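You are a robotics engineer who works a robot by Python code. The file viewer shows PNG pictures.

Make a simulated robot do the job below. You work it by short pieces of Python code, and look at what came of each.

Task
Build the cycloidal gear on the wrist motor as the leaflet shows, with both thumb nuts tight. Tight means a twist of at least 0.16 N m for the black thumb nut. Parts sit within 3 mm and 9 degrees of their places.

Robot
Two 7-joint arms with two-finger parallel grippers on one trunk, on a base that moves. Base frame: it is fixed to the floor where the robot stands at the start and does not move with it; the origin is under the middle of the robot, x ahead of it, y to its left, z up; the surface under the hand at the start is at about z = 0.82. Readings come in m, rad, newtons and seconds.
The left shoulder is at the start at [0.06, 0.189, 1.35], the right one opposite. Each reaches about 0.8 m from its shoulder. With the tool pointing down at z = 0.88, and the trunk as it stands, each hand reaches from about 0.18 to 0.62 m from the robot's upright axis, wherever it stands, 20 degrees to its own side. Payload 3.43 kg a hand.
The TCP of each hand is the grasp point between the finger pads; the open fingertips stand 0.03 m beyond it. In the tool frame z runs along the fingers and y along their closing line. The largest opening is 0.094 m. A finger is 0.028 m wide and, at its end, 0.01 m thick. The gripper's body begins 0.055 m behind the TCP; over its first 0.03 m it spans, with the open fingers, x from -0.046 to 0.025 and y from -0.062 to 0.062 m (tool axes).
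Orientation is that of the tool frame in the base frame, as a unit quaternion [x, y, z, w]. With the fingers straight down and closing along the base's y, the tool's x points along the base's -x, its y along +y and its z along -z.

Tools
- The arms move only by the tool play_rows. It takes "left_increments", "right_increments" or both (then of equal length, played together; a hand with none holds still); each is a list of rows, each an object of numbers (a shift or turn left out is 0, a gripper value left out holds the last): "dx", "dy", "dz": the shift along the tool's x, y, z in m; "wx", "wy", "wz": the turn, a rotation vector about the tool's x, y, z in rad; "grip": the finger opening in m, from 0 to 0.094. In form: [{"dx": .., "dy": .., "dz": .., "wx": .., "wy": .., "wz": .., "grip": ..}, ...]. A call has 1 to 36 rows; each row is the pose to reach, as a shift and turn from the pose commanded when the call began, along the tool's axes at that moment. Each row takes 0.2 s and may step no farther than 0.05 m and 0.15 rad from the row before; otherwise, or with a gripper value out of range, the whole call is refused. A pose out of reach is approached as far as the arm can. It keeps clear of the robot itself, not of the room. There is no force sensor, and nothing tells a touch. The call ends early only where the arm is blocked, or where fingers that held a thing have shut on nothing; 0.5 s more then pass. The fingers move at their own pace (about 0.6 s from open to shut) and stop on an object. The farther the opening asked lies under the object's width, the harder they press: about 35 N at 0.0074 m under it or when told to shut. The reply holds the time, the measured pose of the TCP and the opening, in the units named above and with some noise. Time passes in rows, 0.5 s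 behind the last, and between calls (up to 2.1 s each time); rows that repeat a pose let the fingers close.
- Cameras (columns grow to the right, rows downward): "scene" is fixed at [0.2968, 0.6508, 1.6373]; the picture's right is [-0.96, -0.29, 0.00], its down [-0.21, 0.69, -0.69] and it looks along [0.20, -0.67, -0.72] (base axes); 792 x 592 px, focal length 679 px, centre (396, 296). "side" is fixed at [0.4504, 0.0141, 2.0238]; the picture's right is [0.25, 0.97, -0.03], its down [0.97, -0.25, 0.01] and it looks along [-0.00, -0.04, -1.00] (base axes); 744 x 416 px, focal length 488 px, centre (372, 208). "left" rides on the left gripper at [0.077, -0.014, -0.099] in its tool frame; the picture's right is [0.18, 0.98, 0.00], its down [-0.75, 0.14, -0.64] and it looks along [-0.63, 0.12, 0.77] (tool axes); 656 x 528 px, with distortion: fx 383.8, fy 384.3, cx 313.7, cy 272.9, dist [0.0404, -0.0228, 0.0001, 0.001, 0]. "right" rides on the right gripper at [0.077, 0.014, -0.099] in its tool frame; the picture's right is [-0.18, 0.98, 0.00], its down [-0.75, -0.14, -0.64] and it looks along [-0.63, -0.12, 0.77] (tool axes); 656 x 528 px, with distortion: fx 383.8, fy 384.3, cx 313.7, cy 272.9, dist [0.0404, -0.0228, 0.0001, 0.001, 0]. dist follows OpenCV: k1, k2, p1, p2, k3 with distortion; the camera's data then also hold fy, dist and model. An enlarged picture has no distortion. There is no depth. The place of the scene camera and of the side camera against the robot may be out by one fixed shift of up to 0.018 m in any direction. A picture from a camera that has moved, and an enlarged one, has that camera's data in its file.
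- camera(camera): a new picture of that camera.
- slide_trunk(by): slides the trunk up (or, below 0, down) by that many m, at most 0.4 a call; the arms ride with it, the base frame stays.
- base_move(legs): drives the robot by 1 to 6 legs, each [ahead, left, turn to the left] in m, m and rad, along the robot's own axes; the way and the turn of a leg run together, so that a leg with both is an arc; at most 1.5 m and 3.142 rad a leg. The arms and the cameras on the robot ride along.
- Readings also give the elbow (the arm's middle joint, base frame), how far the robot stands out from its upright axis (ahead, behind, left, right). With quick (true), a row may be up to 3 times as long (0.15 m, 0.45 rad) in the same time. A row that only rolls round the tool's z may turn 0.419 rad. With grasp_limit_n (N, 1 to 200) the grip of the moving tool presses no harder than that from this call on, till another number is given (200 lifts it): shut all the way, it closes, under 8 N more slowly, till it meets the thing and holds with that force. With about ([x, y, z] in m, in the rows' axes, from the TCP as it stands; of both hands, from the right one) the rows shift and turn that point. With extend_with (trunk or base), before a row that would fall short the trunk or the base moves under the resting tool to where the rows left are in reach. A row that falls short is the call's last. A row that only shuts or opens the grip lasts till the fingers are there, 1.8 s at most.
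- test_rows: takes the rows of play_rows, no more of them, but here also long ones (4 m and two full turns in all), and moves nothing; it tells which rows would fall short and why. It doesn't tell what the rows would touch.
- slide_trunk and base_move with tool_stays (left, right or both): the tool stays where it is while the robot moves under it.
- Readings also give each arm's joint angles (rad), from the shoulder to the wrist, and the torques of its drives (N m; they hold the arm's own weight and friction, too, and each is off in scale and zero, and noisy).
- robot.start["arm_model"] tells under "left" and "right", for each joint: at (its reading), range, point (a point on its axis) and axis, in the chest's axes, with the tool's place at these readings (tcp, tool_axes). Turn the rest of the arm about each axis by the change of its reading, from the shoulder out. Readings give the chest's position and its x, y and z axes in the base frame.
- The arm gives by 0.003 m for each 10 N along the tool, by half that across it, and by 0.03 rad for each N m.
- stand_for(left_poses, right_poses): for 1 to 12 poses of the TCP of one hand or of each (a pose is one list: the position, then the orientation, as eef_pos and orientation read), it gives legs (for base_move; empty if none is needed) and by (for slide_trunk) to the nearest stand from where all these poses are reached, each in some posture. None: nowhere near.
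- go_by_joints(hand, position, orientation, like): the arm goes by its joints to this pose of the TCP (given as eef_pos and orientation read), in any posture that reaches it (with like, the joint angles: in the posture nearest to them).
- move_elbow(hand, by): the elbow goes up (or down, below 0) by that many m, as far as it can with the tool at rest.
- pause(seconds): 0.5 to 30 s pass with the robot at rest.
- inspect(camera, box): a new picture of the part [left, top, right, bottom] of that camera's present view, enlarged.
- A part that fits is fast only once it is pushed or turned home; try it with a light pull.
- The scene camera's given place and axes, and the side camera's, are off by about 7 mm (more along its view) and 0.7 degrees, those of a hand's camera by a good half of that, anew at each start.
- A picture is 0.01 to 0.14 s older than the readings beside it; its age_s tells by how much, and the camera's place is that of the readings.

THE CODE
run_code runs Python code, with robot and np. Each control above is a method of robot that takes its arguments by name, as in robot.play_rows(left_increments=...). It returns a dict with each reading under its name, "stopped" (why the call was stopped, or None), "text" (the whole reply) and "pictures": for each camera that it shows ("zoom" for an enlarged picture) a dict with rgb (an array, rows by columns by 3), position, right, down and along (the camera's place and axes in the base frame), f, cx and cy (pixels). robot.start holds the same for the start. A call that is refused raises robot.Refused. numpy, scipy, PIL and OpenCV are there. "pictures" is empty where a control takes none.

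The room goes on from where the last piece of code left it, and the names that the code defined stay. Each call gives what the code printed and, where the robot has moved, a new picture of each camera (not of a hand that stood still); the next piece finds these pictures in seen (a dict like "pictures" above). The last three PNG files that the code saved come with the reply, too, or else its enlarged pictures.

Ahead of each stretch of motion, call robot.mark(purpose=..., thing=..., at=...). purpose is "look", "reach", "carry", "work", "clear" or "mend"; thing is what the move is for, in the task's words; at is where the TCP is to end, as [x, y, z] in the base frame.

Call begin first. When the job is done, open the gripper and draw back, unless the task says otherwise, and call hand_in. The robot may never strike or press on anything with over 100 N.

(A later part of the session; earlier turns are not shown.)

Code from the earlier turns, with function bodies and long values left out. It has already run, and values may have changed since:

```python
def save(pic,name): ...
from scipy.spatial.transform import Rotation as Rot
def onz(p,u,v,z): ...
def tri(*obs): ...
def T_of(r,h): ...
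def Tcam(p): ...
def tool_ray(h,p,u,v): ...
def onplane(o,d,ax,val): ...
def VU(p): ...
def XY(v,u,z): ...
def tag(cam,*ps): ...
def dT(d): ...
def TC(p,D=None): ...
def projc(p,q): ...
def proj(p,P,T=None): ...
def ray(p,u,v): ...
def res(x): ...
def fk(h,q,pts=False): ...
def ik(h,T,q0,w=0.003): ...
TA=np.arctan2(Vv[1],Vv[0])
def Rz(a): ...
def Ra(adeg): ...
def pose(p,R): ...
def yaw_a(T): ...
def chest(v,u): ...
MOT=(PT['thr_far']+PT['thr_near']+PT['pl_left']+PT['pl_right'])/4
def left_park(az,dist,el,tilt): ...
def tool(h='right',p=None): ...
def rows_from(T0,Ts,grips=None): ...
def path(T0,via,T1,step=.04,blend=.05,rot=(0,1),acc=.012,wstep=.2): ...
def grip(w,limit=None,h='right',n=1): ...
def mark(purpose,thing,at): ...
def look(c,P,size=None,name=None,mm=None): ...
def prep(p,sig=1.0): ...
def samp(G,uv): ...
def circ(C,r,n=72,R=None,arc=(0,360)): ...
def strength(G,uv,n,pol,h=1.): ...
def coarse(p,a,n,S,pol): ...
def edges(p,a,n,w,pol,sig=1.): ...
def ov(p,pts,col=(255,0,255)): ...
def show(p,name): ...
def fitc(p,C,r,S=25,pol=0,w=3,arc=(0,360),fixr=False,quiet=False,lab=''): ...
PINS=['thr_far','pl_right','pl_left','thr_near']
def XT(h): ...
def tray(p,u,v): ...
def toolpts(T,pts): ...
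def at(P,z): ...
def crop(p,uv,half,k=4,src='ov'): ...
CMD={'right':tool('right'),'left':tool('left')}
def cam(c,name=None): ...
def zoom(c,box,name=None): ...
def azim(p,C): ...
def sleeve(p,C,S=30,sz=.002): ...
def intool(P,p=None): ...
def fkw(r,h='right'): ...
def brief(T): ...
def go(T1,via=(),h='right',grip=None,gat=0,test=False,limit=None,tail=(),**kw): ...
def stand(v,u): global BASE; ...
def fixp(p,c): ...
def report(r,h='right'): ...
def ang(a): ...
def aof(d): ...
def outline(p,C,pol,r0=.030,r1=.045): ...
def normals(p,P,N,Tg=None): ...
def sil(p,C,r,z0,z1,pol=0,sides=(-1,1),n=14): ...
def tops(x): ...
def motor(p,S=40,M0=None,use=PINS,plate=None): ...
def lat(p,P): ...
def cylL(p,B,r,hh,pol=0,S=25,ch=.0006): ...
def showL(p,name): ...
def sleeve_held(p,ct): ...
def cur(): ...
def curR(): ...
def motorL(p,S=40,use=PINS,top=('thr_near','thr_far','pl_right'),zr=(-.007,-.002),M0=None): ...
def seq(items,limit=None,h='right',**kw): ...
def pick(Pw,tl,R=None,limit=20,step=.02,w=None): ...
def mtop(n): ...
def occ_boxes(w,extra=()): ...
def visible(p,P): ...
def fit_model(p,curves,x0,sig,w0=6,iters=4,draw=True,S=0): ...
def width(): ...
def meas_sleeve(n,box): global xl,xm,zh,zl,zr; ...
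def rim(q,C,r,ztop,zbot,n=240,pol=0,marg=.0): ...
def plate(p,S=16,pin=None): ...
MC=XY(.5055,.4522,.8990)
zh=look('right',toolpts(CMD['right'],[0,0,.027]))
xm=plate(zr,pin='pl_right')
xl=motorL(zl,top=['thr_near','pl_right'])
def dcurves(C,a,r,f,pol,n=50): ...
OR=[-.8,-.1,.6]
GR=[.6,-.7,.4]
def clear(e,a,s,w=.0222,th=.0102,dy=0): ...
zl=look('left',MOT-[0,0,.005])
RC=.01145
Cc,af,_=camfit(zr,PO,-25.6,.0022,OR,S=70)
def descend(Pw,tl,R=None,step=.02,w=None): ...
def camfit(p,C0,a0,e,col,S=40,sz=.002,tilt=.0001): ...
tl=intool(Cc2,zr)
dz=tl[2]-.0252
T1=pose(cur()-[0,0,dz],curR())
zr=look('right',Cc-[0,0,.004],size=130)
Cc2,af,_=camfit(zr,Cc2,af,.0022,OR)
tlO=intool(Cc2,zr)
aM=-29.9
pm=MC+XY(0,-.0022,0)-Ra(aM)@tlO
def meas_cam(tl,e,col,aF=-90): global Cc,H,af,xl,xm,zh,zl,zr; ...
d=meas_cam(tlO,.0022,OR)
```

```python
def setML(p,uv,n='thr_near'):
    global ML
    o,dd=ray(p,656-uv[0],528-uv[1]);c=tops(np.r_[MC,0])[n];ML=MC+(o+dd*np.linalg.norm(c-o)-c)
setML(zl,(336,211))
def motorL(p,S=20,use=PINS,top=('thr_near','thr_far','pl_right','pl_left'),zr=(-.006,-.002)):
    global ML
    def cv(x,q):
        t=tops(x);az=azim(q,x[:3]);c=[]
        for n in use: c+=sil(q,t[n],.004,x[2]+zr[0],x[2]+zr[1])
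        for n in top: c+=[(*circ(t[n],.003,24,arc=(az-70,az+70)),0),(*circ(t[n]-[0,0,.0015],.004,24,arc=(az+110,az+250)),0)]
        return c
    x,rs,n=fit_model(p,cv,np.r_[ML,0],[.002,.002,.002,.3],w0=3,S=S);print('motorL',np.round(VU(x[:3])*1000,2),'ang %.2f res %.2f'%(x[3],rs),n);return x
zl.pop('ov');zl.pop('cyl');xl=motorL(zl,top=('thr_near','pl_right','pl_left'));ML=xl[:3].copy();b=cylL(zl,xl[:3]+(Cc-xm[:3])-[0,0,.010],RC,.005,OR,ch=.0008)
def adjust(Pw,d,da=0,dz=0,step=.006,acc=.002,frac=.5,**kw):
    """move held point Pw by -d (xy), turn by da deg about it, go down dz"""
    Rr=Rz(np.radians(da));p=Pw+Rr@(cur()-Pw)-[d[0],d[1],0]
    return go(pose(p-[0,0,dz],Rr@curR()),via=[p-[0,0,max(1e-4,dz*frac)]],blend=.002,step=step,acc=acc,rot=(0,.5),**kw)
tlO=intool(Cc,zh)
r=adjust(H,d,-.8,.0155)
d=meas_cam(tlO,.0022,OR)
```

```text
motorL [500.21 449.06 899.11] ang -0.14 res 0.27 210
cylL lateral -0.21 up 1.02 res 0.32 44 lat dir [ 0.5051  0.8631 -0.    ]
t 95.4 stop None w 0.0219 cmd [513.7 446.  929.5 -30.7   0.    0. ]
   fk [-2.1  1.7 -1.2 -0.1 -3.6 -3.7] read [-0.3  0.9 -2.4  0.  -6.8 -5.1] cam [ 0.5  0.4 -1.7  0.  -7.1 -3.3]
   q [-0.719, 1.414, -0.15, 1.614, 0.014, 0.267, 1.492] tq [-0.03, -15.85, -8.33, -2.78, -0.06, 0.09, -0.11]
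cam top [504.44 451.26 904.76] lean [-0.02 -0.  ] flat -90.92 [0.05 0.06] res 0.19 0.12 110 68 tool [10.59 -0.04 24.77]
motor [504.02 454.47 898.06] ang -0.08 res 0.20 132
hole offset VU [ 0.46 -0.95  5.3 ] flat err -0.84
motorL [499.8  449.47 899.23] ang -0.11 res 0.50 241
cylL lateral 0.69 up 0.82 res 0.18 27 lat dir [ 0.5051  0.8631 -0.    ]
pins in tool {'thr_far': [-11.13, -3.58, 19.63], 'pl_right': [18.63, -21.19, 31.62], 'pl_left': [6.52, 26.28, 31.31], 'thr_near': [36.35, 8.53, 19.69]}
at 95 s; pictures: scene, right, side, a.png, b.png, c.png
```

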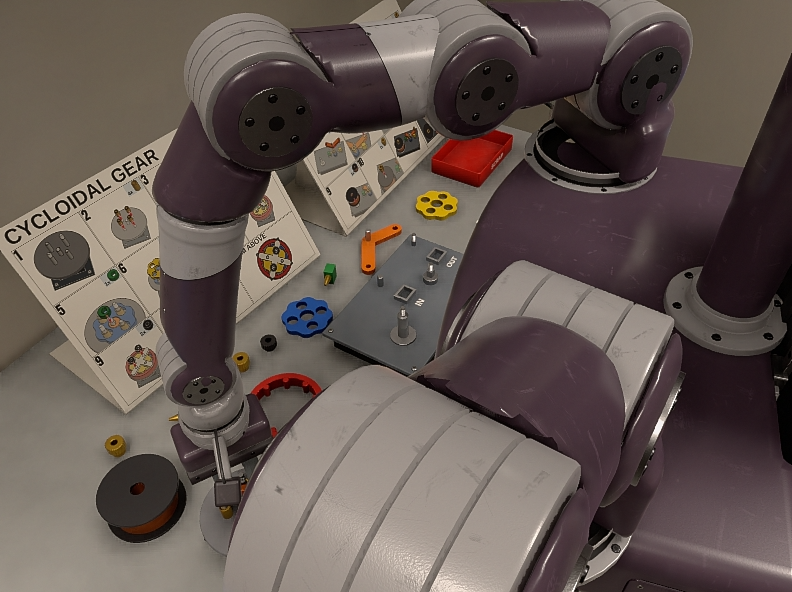

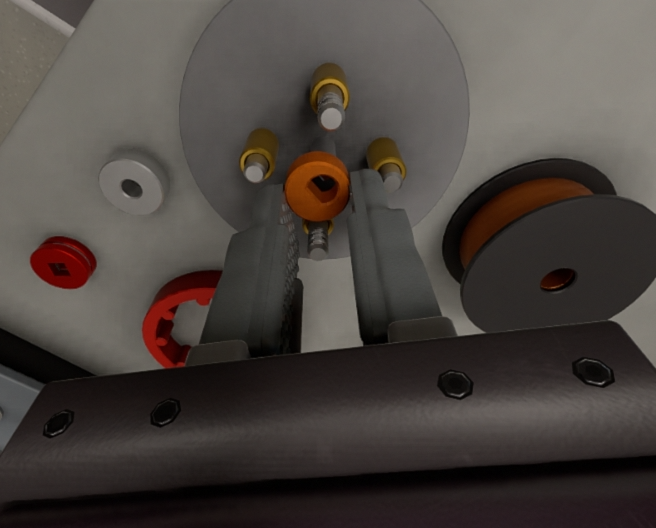

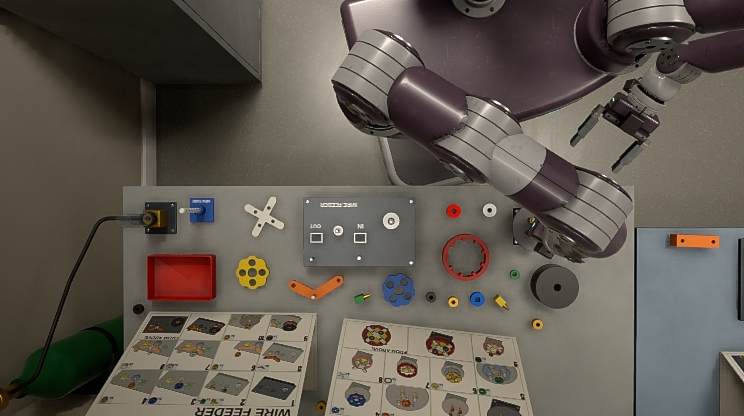

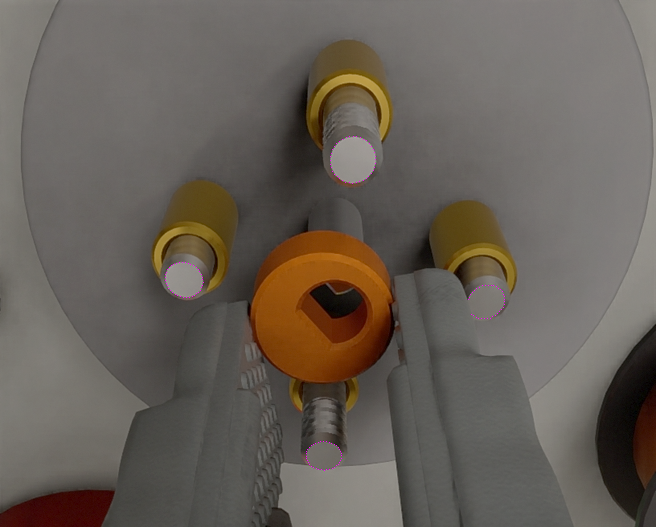

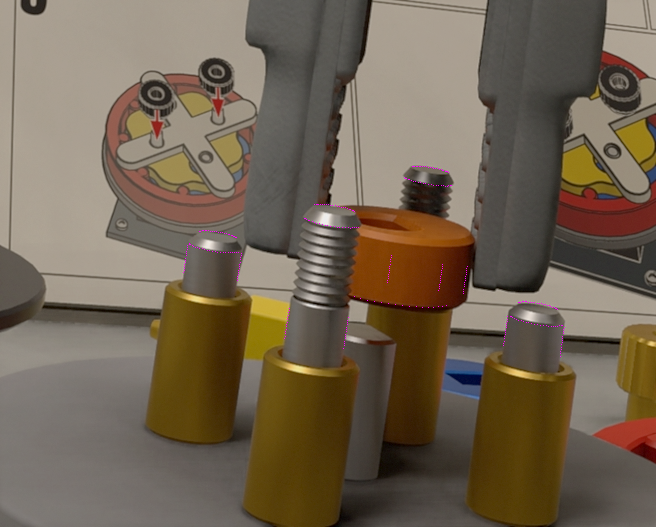

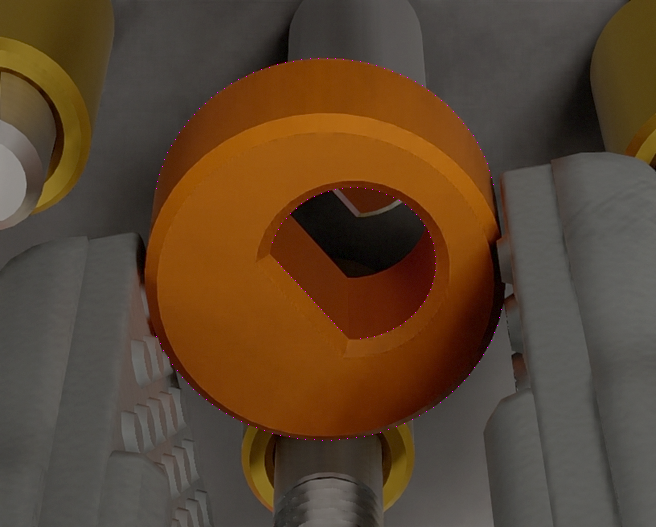

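```python
dd=curR()@np.array([-.0007,-.00055,0])
r=adjust(H,dd,0,.0085,step=.002,acc=.001,frac=.12)
d=meas_cam(tlO,.0022,OR)
```

```text
t 96.9 stop None w 0.0219 cmd [513.4 446.8 921.  -30.7   0.    0. ]
   fk [-2.6  1.3  0.  -0.1 -3.9 -3.2] read [-1.6 -0.2  0.8 -0.1 -4.5 -3.4] cam [-0.9  1.7 -0.3 -0.1 -6.8 -2.2]
   q [-0.721, 1.435, -0.147, 1.593, 0.016, 0.264, 1.492] tq [-0.31, -15.73, -7.21, -2.55, 0.02, -0.1, -0.01]
cam top [504.03 452.2  896.48] lean [ 0.01 -0.04] flat -90.96 [0.04 0.04] res 0.18 0.13 112 63 tool [10.72 -0.01 24.55]
motor [504.33 454.34 897.12] ang -0.12 res 0.20 110
hole offset VU [-0.23  0.06 -2.04] flat err -0.84
motorL [499.3  450.18 899.3 ] ang -0.04 res 0.54 237
cylL lateral 1.17 up 0.62 res 0.62 27 lat dir [ 0.5026  0.8645 -0.    ]
pins in tool {'thr_far': [-12.15, -4.15, 12.06], 'pl_right': [17.62, -21.75, 24.05], 'pl_left': [5.48, 25.72, 23.77], 'thr_near': [35.33, 7.99, 12.15]}
at 97 s; pictures: scene, right, side, a.png, b.png, c.png
```

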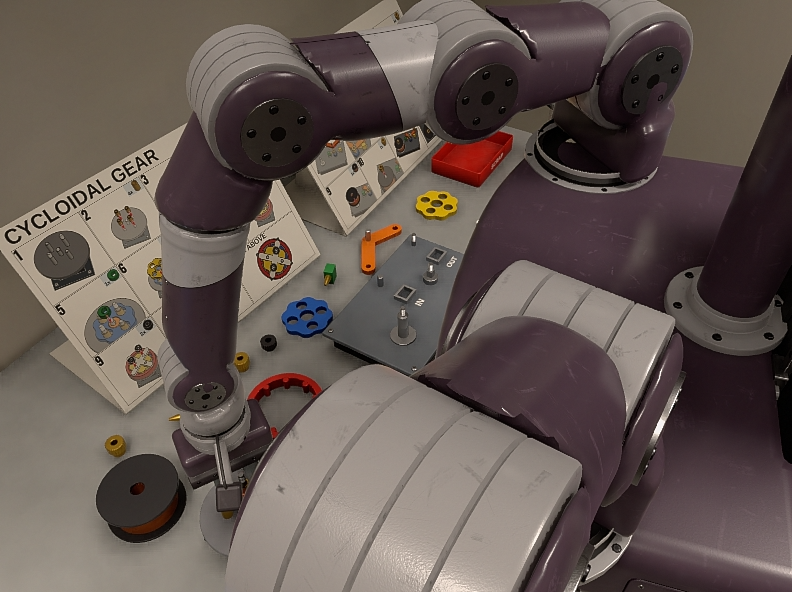

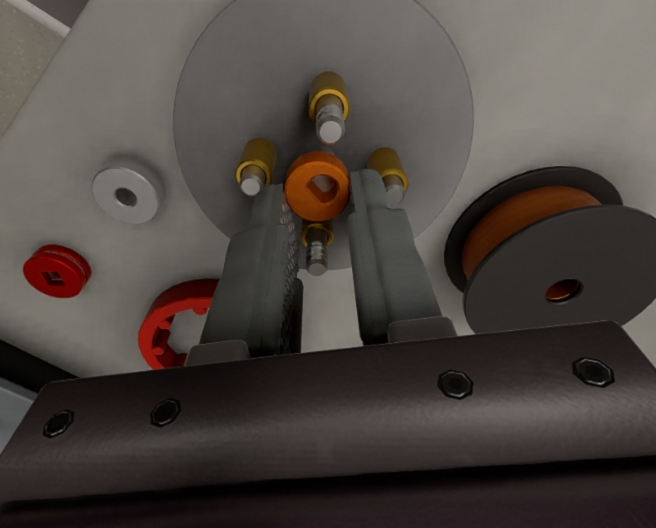

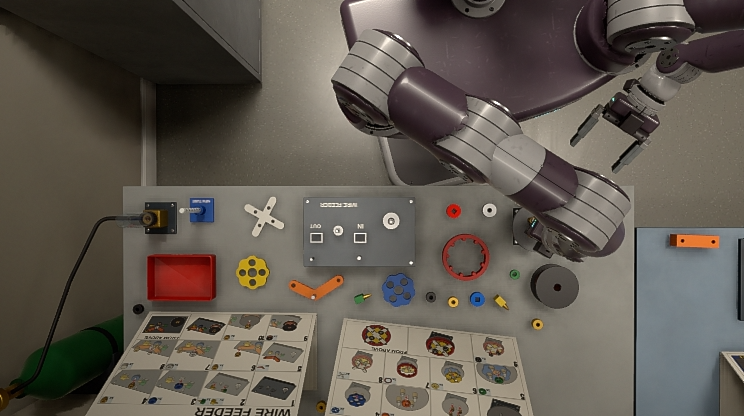

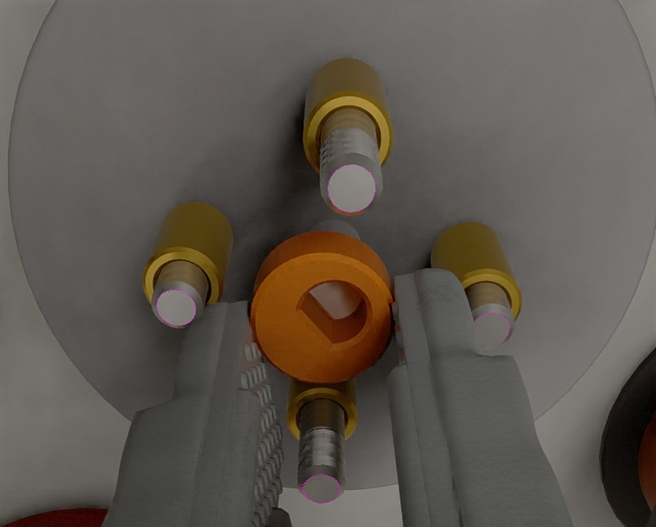

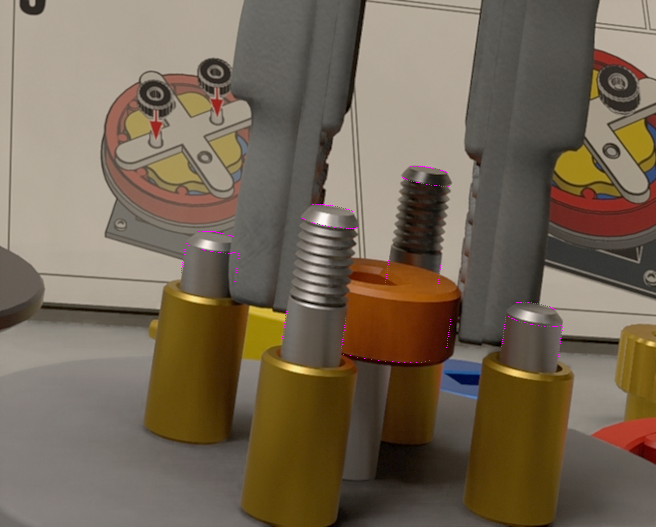

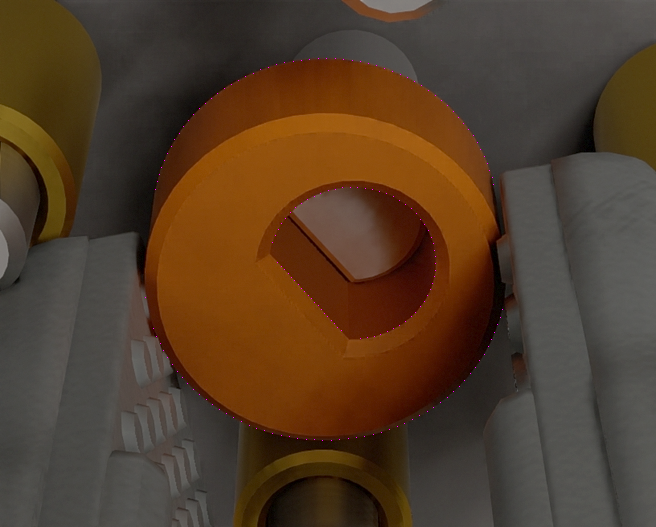

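```python
T1=pose(cur()-[0,0,.0013],curR());T2=pose(T1[:3,3]+curR()@np.array([-.0002,-.0006,0]),curR())
r=seq([(T1,None),(T1,None),(T2,.0252)])
zl=look('left',ML-[0,0,.008]);showL(zl,'b.png');zr=zoom('right',[220,80,430,249],'a.png')
```

```text
t 97.8 stop None w 0.0249 cmd [513.2 446.2 919.7 -30.7   0.    0. ]
   fk [-4.8  0.4  2.   0.1 -0.6 -1.2] read [-2.8 -0.9  0.3  0.  -1.7  2.3] cam [-1.8  1.1  0.3  0.  -2.9  1.3]
   q [-0.723, 1.433, -0.145, 1.599, 0.01, 0.255, 1.496] tq [-0.57, -14.13, -6.82, -2.68, 0.13, -0.49, 0.09]
at 98 s; pictures: scene, side, b.png, a.png
```

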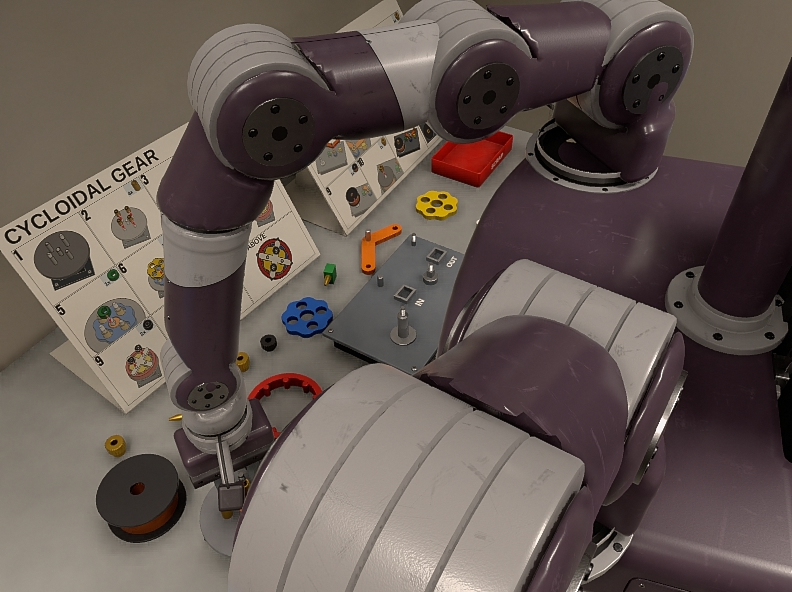

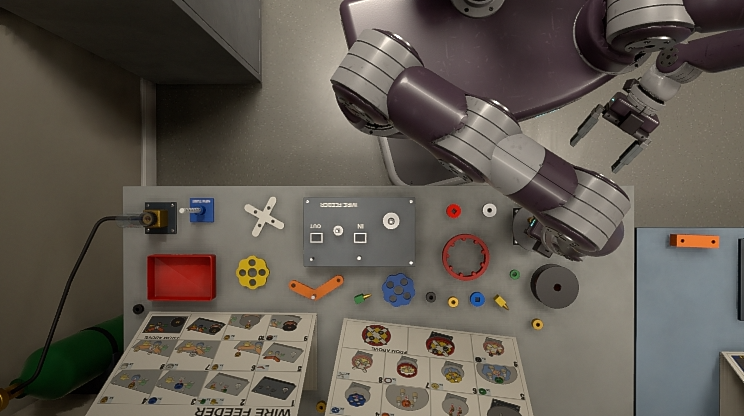

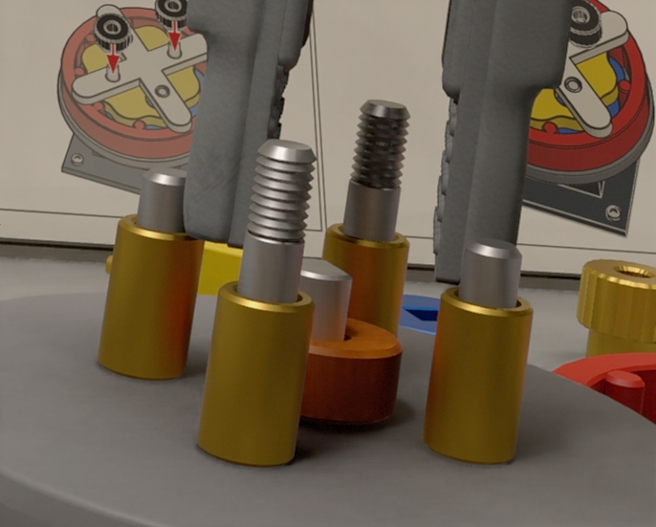

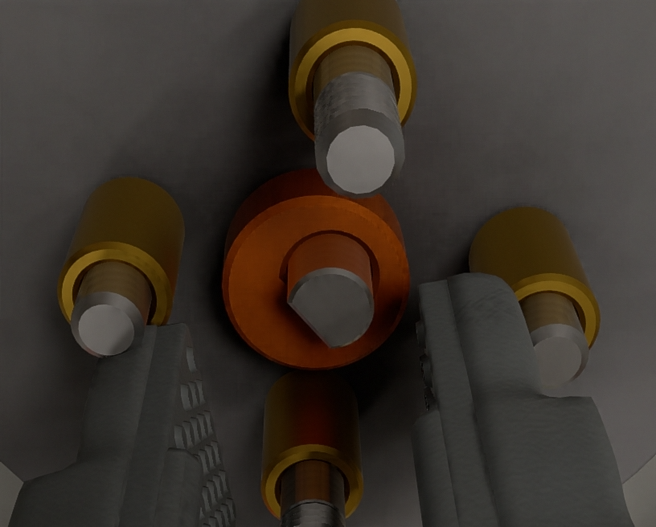

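```python
def cyc(n=720,Rr=.0437,e=.0022,rr=.00445):
    t=np.linspace(0,2*np.pi,n,endpoint=False);z=Rr*np.exp(1j*t)+e*np.exp(9j*t);dz=Rr*np.exp(1j*t)+9*e*np.exp(9j*t);nn=dz/abs(dz);return z-rr*nn,nn
z_,n_=cyc();w_=(z_*np.exp(-1j*np.pi/8));i=w_.real.argmax();print('valley grip',2*w_.real.max(),w_[i].imag)
zr['occ']=occ_boxes(width());xm=motor(zr,M0=MC,use=['thr_near','pl_right','pl_left'],S=24)
zr['cyl']=[(tops(xm)['thr_near'],.0045,.87,tops(xm)['thr_near'][2])]
def cv(x,q): return [(*circ(x[:3]-[0,0,.0008],RC,90,arc=(azim(q,MC)-100,azim(q,MC)+100)),0)]
x,rs,n=fit_model(zr,cv,xm[:3]+XY(0,-.0022,-.0185),[.0003,.0003,.002],w0=8);print('cam rel',VU(x-xm[:3])*1000,rs)
PB=XY(.6600,.1318,.8295);aB=-33.2
mark('reach','blue disc',at(PB,.852))
c=cur()
Ts=path(CMD['right'],[at(c,.995),at(PB,.995)],pose(at(PB,.895),aB),blend=.04,rot=(.2,.8),acc=.008)
k=[i for i,T in enumerate(Ts) if T[2,3]>.96][0]+1
r=seq([(T,.091 if i==k else None) for i,T in enumerate(Ts)])
BL=[.7,0,-.7]
def discfit(p,C0,a0,lobe,col,S=30,sz=.002,tilt=.001):
    z_,n_=cyc(240)
    def geom(x):
        R=Rot.from_rotvec([x[4],x[5],0]).as_matrix()@Rz(np.radians(x[3])+TA);e=np.exp(1j*np.radians(lobe))
        P=np.c_[(z_*e).real,(z_*e).imag,0*z_.real];N=np.c_[(n_*e).real,(n_*e).imag,0*z_.real];return R,P,N
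    x0=np.r_[C0,a0,0,0];R,P,N=geom(x0);s=((C0+P@R.T-TC(p)[:3,3])*(N@R.T)).sum(1);far=s>.008;near=s<-.008
    def cv(x,q):
        R,P,N=geom(x);c=[(x[:3]+(P[far]-[0,0,.0005])@R.T,N[far]@R.T,col),(x[:3]+(P[near]-[0,0,DH-.0005])@R.T,N[near]@R.T,col)]
        for k in range(5):
            cc=R@(np.array([np.cos(k*np.pi/2),np.sin(k*np.pi/2),0])*(.0245 if k<4 else 0));rr=.009 if k<4 else .01175
            az=azim(q,C0+geom(x0)[0]@(np.array([np.cos(k*np.pi/2),np.sin(k*np.pi/2),0])*(.0245 if k<4 else 0)))
            Rt=Rot.from_rotvec([x[4],x[5],0]).as_matrix()
            c+=[(*circ(x[:3]+cc-R[:,2]*.0005,rr,30,R=Rt,arc=(az+120,az+240)),list(-np.array(col))),(*circ(x[:3]+cc-R[:,2]*(DH-.0005),rr,30,R=Rt,arc=(az-60,az+60)),list(-np.array(col)))]
        return c
    x,rs,n=fit_model(p,cv,x0,[.002,.002,sz,2,tilt,tilt],w0=6,S=S)
    print('disc top',np.round(VU(x[:3])*1000,2),'ang %.2f'%x[3],'tilt',np.round(x[4:]*1000,1),'res %.2f'%rs,n,'tool',np.round(intool(x[:3],p)*1000,2));return x
DH=.010
zr=look('right',PB,size=290);zr['occ']=occ_boxes(width());xd=discfit(zr,PB,56.8,22.5,BL);show(zr,'a.png')
zl=look('left',ML-[0,0,.008]);showL(zl,'b.png')
```

```text
valley grip 0.07867416614378367 -0.010720997075159217
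motor [504.9  454.76 895.89] ang -0.15 res 0.19 92
cam rel [  0.0863  -2.2727 -17.6578] 0.21168703145146578
t 101.7 stop None w 0.0912 cmd [660.  131.8 895.  -33.2   0.    0. ]
   fk [-3.7  0.6 -1.   0.2 -0.8 -2. ] read [-2.7 -1.2 -2.5  0.2 -2.3 -1.6] cam [-0.8 -0.2 -3.3  0.2 -2.5  0.1]
   q [0.162, 1.408, 0.009, 1.607, 0.0, 0.119, 0.663] tq [0.06, -16.01, -7.66, -1.67, 0.01, 0.08, 0.07]
disc top [659.97 133.04 830.62] ang 56.76 tilt [-0.4  0.2] res 0.29 514 tool [ 0.65  1.13 64.38]
at 102 s; pictures: scene, right, side, a.png, b.png
```

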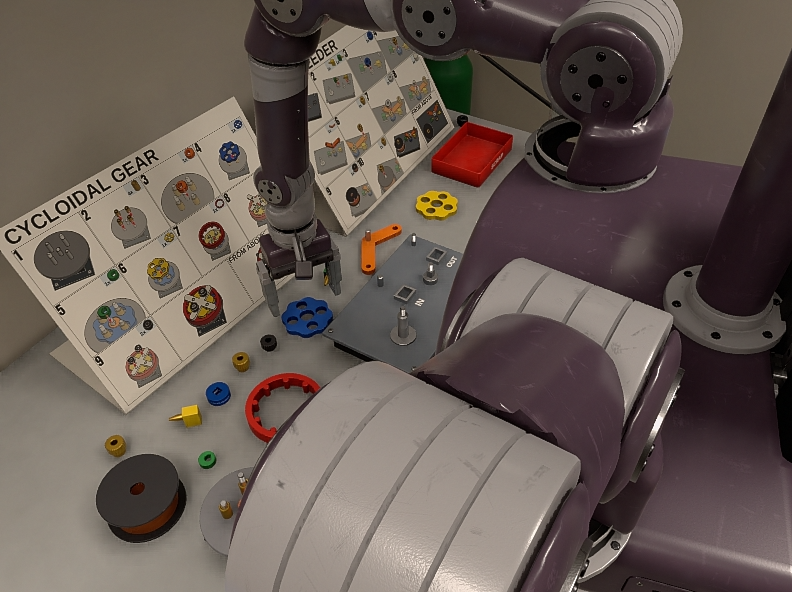

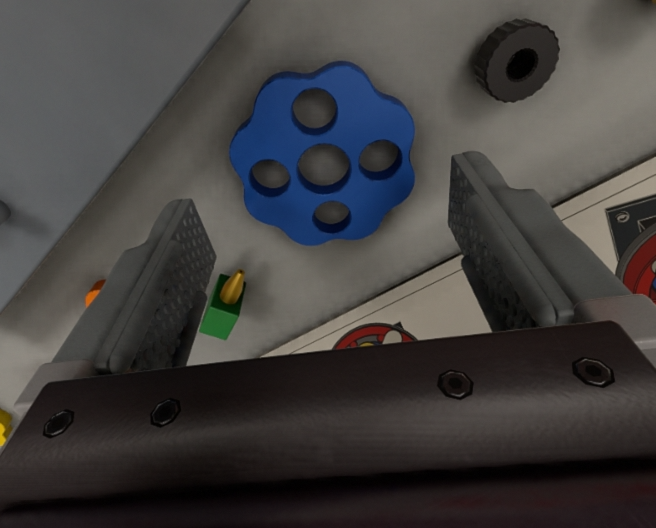

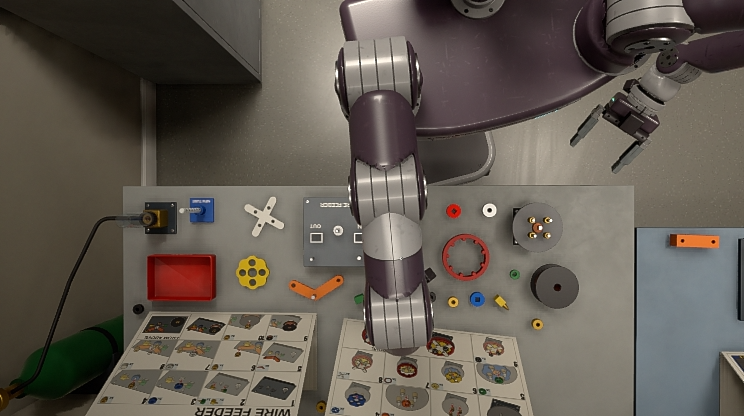

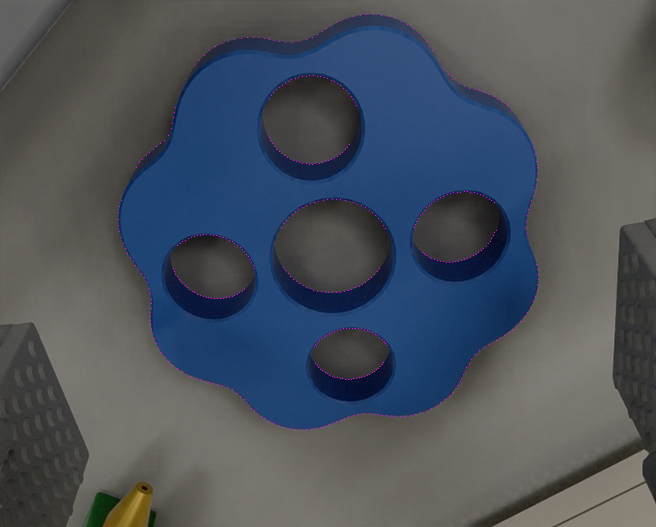

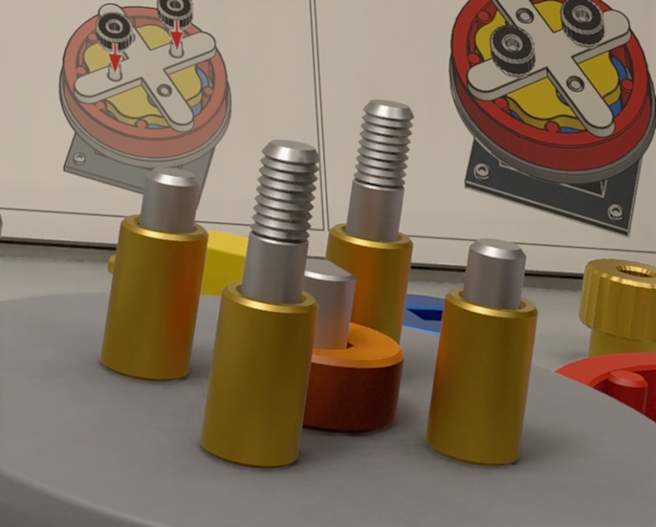

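```python
r=pick(xd[:3],[0,0,.0228],limit=14)
assert .075<width()<.08
MC=XY(.5045,.4540,.8983)
mark('carry','blue disc',at(MC+XY(0,-.0022,0),.903))
r=go(pose(at(MC+XY(0,-.001,0),.9465),-45),via=[at(cur(),.99),at(MC,.99)],blend=.04,rot=(.2,.85))
def meas_disc(tl,lobe,col,e):
    global zr,zl,xm,xl,xd
    C0=toolpts(CMD['right'],tl)
    zr=zoom('right',[170,60,470,301]);zr['occ']=occ_boxes(width());xd=discfit(zr,C0,45,lobe,col,tilt=.01)
    xm=motor(zr,M0=MC,S=20) if xd[2]<MC[2]+.004 else None
    if xm is None:
        zp=cam('right');zp['occ']=occ_boxes(width());zp['cyl']=[(xd[:3],.0425,xd[2]-.010,xd[2])];xm=plate(zp,S=8);show(zp,'c.png')
    d=xd[:3]-[0,0,DH]-(xm[:3]+XY(0,e,-.0285));print('disc offset VU',np.round(VU(d)*1000,2),'ang err %.2f'%(xd[3]-45-xm[3]))
    show(zr,'a.png');zl=look('left',ML-[0,0,.003],size=150);showL(zl,'b.png');return d
d=meas_disc([0,0,.0228],22.5,BL,-.0022)
```

```text
t 104.2 stop None w 0.0777 cmd [660.  133.  853.4 -33.2   0.    0. ]
   fk [-5.   0.5 -0.3  0.1 -4.4 -5.3] read [-2.3 -1.3 -1.3  0.1 -4.9 -5.3] cam [-1.2  0.1 -1.1  0.2 -6.3 -4.1]
   q [0.157, 1.536, 0.01, 1.477, -0.024, 0.124, 0.693] tq [-0.39, -16.06, -7.32, -1.6, -0.08, 0.12, 0.01]
t 107.9 stop None w 0.0777 cmd [504.5 453.  946.5 -45.    0.    0. ]
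   fk [-3.7  1.2 -0.9  0.4 -4.4  0.2] read [-2.9  0.2 -2.2  0.3 -8.8 -1.8] cam [-0.1  0.5 -3.7  0.2 -7.1 -1.2]
   q [-0.747, 1.272, 0.038, 1.553, 0.024, 0.279, 1.752] tq [-0.09, -16.32, -8.01, -3.05, -0.08, 0.05, 0.01]
disc top [505.34 452.09 923.79] ang 44.96 tilt [-5.   5.4] res 0.40 469 tool [-1.32  0.04 22.71]
plate [504.8598 454.0217 900.1274] 0.0019027483505921776 0.4991289203074605 119
disc offset VU [ 0.48  0.27 42.16] ang err -0.04
at 108 s; pictures: scene, right, side, c.png, a.png, b.png
```

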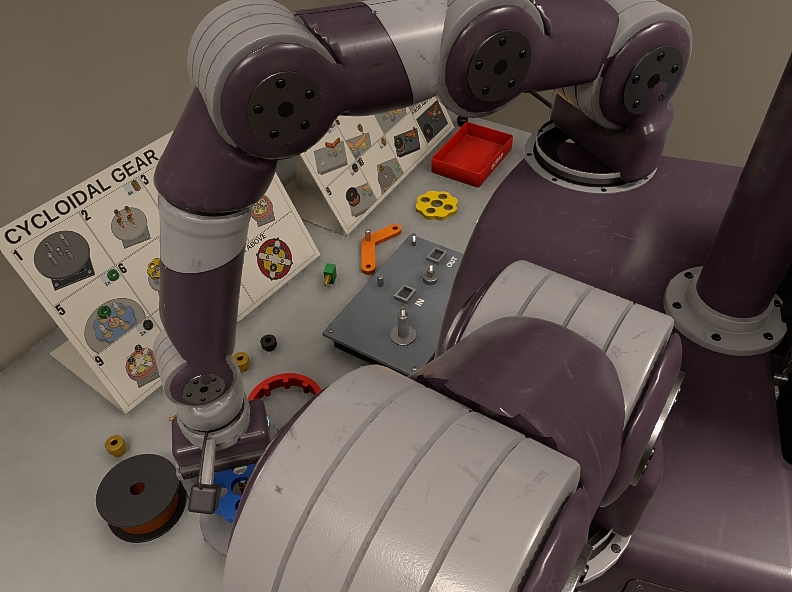

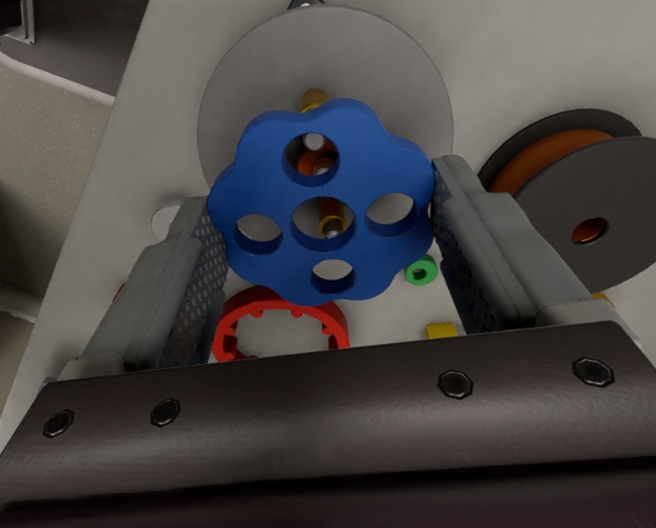

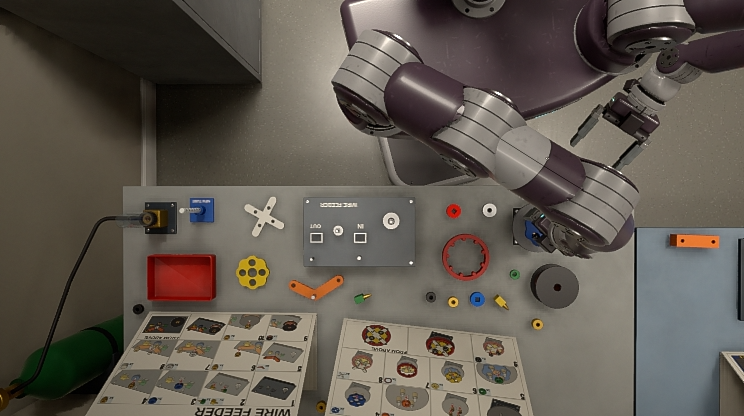

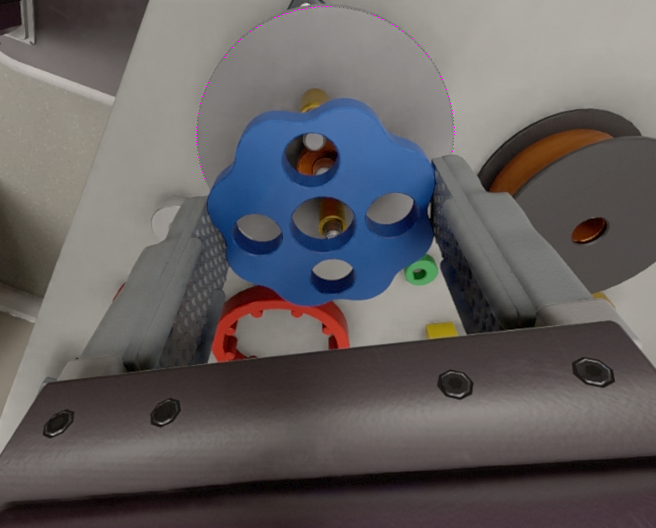

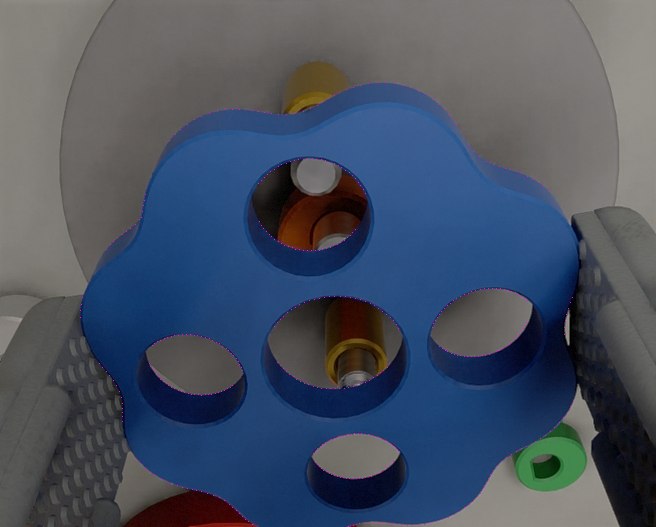

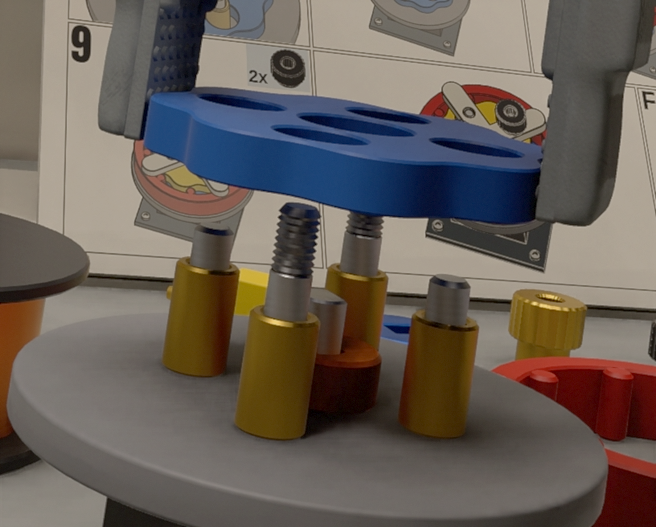

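```python
tlD=intool(xd[:3],zr)
pf=cur()-[d[0],d[1],0];h0=.043
r=go(pose(pf+XY(0,.0005,-(h0-.012)),curR()),via=[pf+XY(0,.0018,-.012),pf+XY(0,.0018,-(h0-.018))],blend=.003,step=.007,acc=.002)
d=meas_disc(tlD,22.5,BL,-.0022)
```

```text
t 109.7 stop None w 0.0777 cmd [504.  453.2 915.5 -45.    0.    0. ]
   fk [-3.2  1.2  0.2  0.3 -6.3 -2. ] read [-0.6 -0.7 -1.5  0.3 -8.8 -1.8] cam [ 0.2  0.1 -1.2  0.2 -7.  -1.2]
   q [-0.747, 1.361, 0.042, 1.471, 0.026, 0.271, 1.752] tq [0.19, -15.95, -7.72, -2.97, 0.01, -0.02, -0.12]
disc top [504.81 452.28 892.86] ang 44.99 tilt [4.2 5.9] res 0.30 394 tool [-1.31  0.02 22.64]
motor [504.62 454.3  898.43] ang -0.13 res 0.28 103
disc offset VU [ 0.19  0.19 12.93] ang err 0.12
at 110 s; pictures: scene, right, side, a.png, b.png
```

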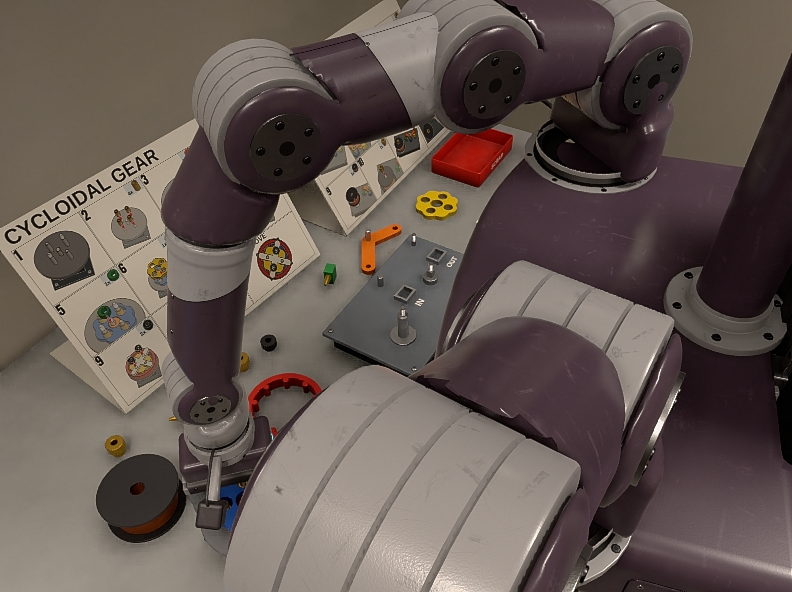

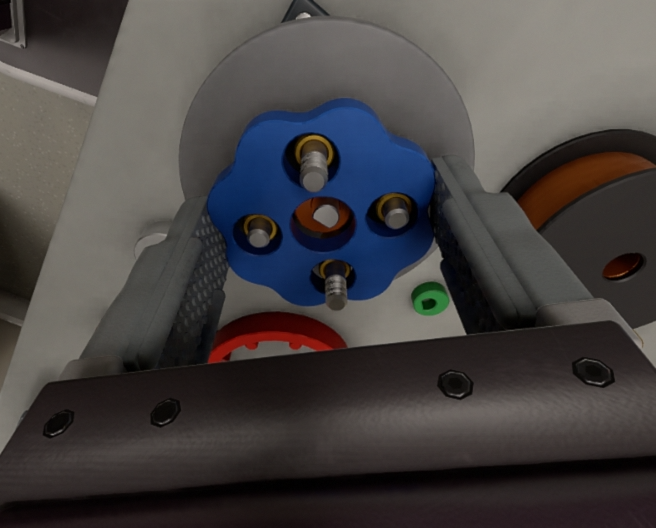

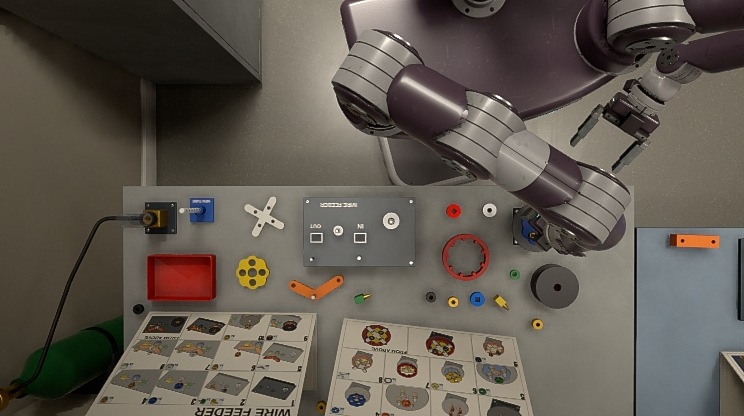

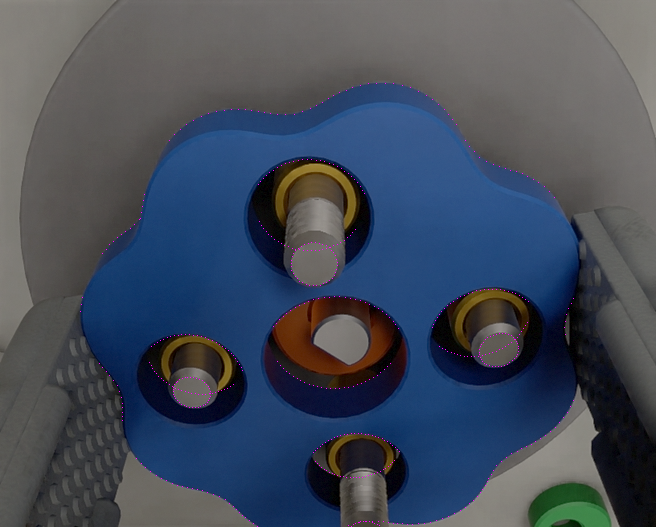

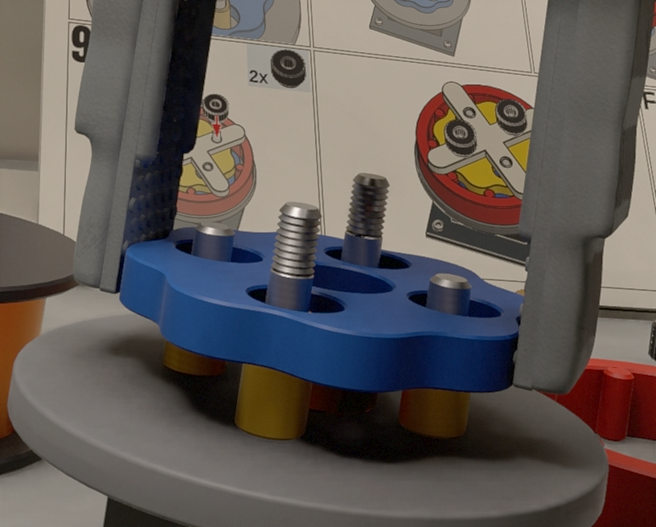

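```python
r=adjust(xd[:3],d,0,.0128,step=.003,acc=.001,frac=.1)
d=meas_disc(tlD,22.5,BL,-.0022)
```

```text
t 111.4 stop None w 0.0777 cmd [503.8 453.  902.7 -45.    0.    0. ]
   fk [-3.6  0.3 -0.4  0.1 -7.3 -3.8] read [-1.8  0.1 -1.3  0.3 -8.8 -1.8] cam [-0.1  1.7 -1.7  0.3 -7.  -1.5]
   q [-0.747, 1.4, 0.044, 1.436, 0.026, 0.267, 1.754] tq [-0.17, -16.09, -8.25, -2.71, -0.01, -0.02, -0.1]
disc top [504.64 452.09 879.99] ang 44.92 tilt [-1.3  7.1] res 0.29 334 tool [-1.32  0.05 22.71]
motor [503.98 456.42 897.99] ang -0.47 res 0.73 58
disc offset VU [ 0.65 -2.13  0.5 ] ang err 0.39
at 111 s; pictures: scene, right, side, a.png, b.png
```

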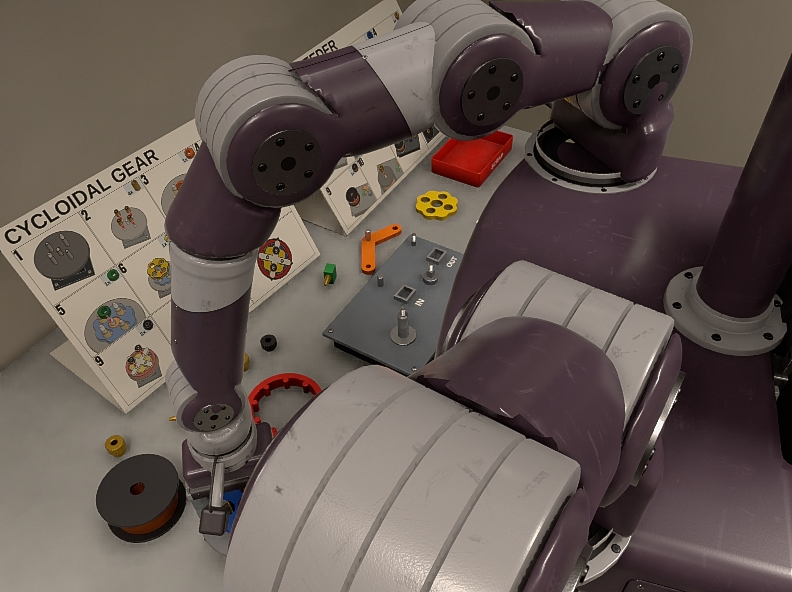

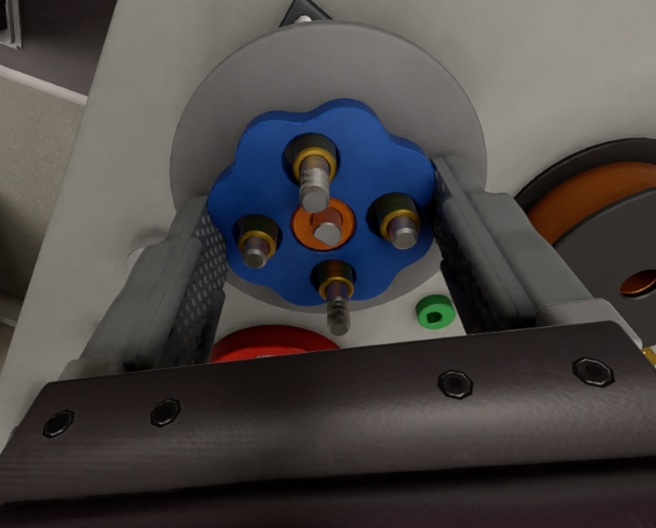

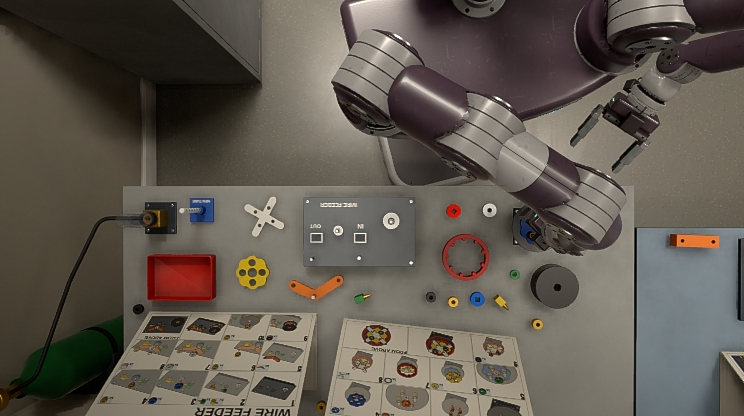

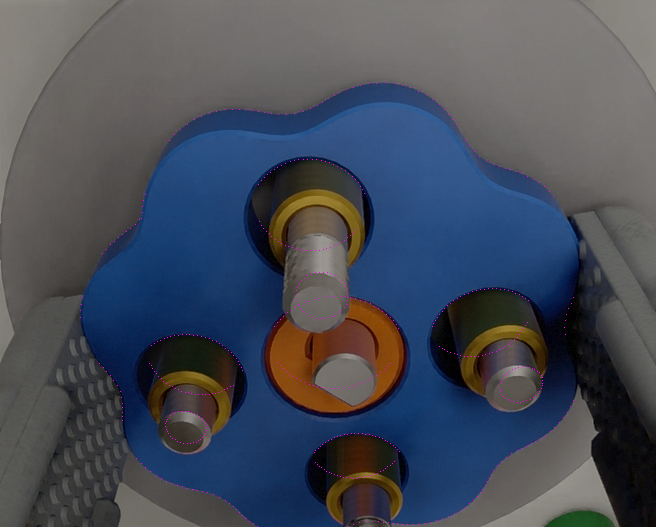

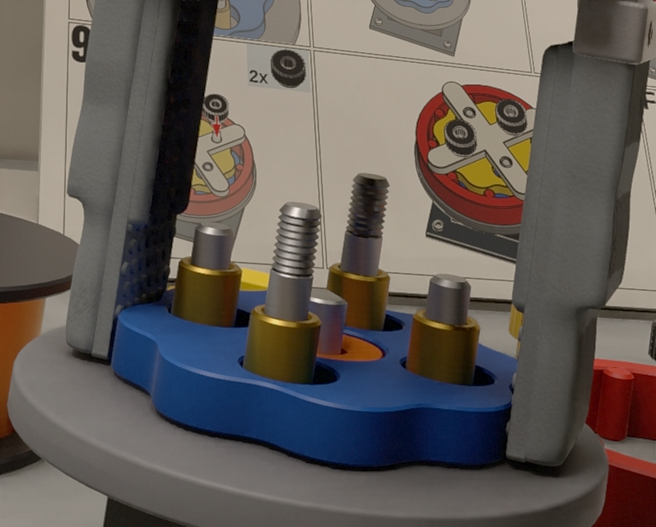

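```python
def motor(p,S=24,M0=None,use=PINS):
    M0=MC if M0 is None else M0
    def cv(x,q):
        t=tops(x);c=[]
        for n in use:
            az=azim(q,tops(np.r_[M0[:3],0])[n]);c+=[(*circ(t[n],.003,40),0),(*circ(t[n]-[0,0,.0015],.004,24,arc=(az-80,az+80)),0)]
        return c
    x,rs,n=fit_model(p,cv,np.r_[M0[:3],-.1],[.002,.002,.002,.3],w0=4,S=S);print('motor',np.round(VU(x[:3])*1000,2),'ang %.2f res %.2f'%(x[3],rs),n);return x
xm=motor(zr);print(VU(xd[:3]-xm[:3])*1000)
r=grip(.088)
PG=XY(.6209,.4128,.8302);aG=-10
pg=PG-Ra(aG)@np.array([.011,0,.0252])
mark('reach','green cam',pg)
r=go(pose(at(pg,.893),aG),via=[at(cur(),.97),at(pg,.97)],blend=.03,rot=(.25,.75),grip=.034,gat=.35,step=.03,acc=.01)
zr=look('right',PG-[0,0,.004]);Cc,af,_=camfit(zr,PG,-130,-.0022,GR,S=60);show(zr,'a.png')
zl=look('left',ML-[0,0,.012],size=150);showL(zl,'b.png')
```

```text
motor [504.49 454.62 898.09] ang -0.31 res 0.49 177
[  0.1497  -2.5249 -18.0992]
t 112.0 stop None w 0.0876 cmd [503.8 453.  902.7 -45.    0.    0. ]
   fk [-3.   1.  -0.5  0.1 -5.7 -2.4] read [-2.   0.1 -2.5  0.3 -8.8 -1.8] cam [ 0.6  1.3 -1.5  0.2 -7.4 -1.7]
   q [-0.747, 1.401, 0.044, 1.433, 0.024, 0.267, 1.756] tq [-0.23, -16.08, -8.16, -3.21, 0.07, 0.1, -0.18]
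t 115.1 stop None w 0.0435 cmd [631.7 410.9 893.  -10.    0.    0. ]
   fk [-3.2  1.3  0.   0.3 -6.5 -4. ] read [-0.4  0.6 -2.5  0.3 -7.9 -2.3] cam [ 0.5  1.4 -1.2  0.3 -6.8 -2.7]
   q [-0.471, 1.552, -0.019, 1.126, 0.009, 0.489, 0.881] tq [0.21, -16.41, -8.8, -3.41, 0.07, 0.1, -0.07]
cam top [620.22 412.13 829.51] lean [ 0.01 -0.02] flat -127.79 [0.03 0.01] res 0.19 0.14 119 65 tool [11.18 -0.44 63.56]
at 115 s; pictures: scene, right, side, a.png, b.png
```

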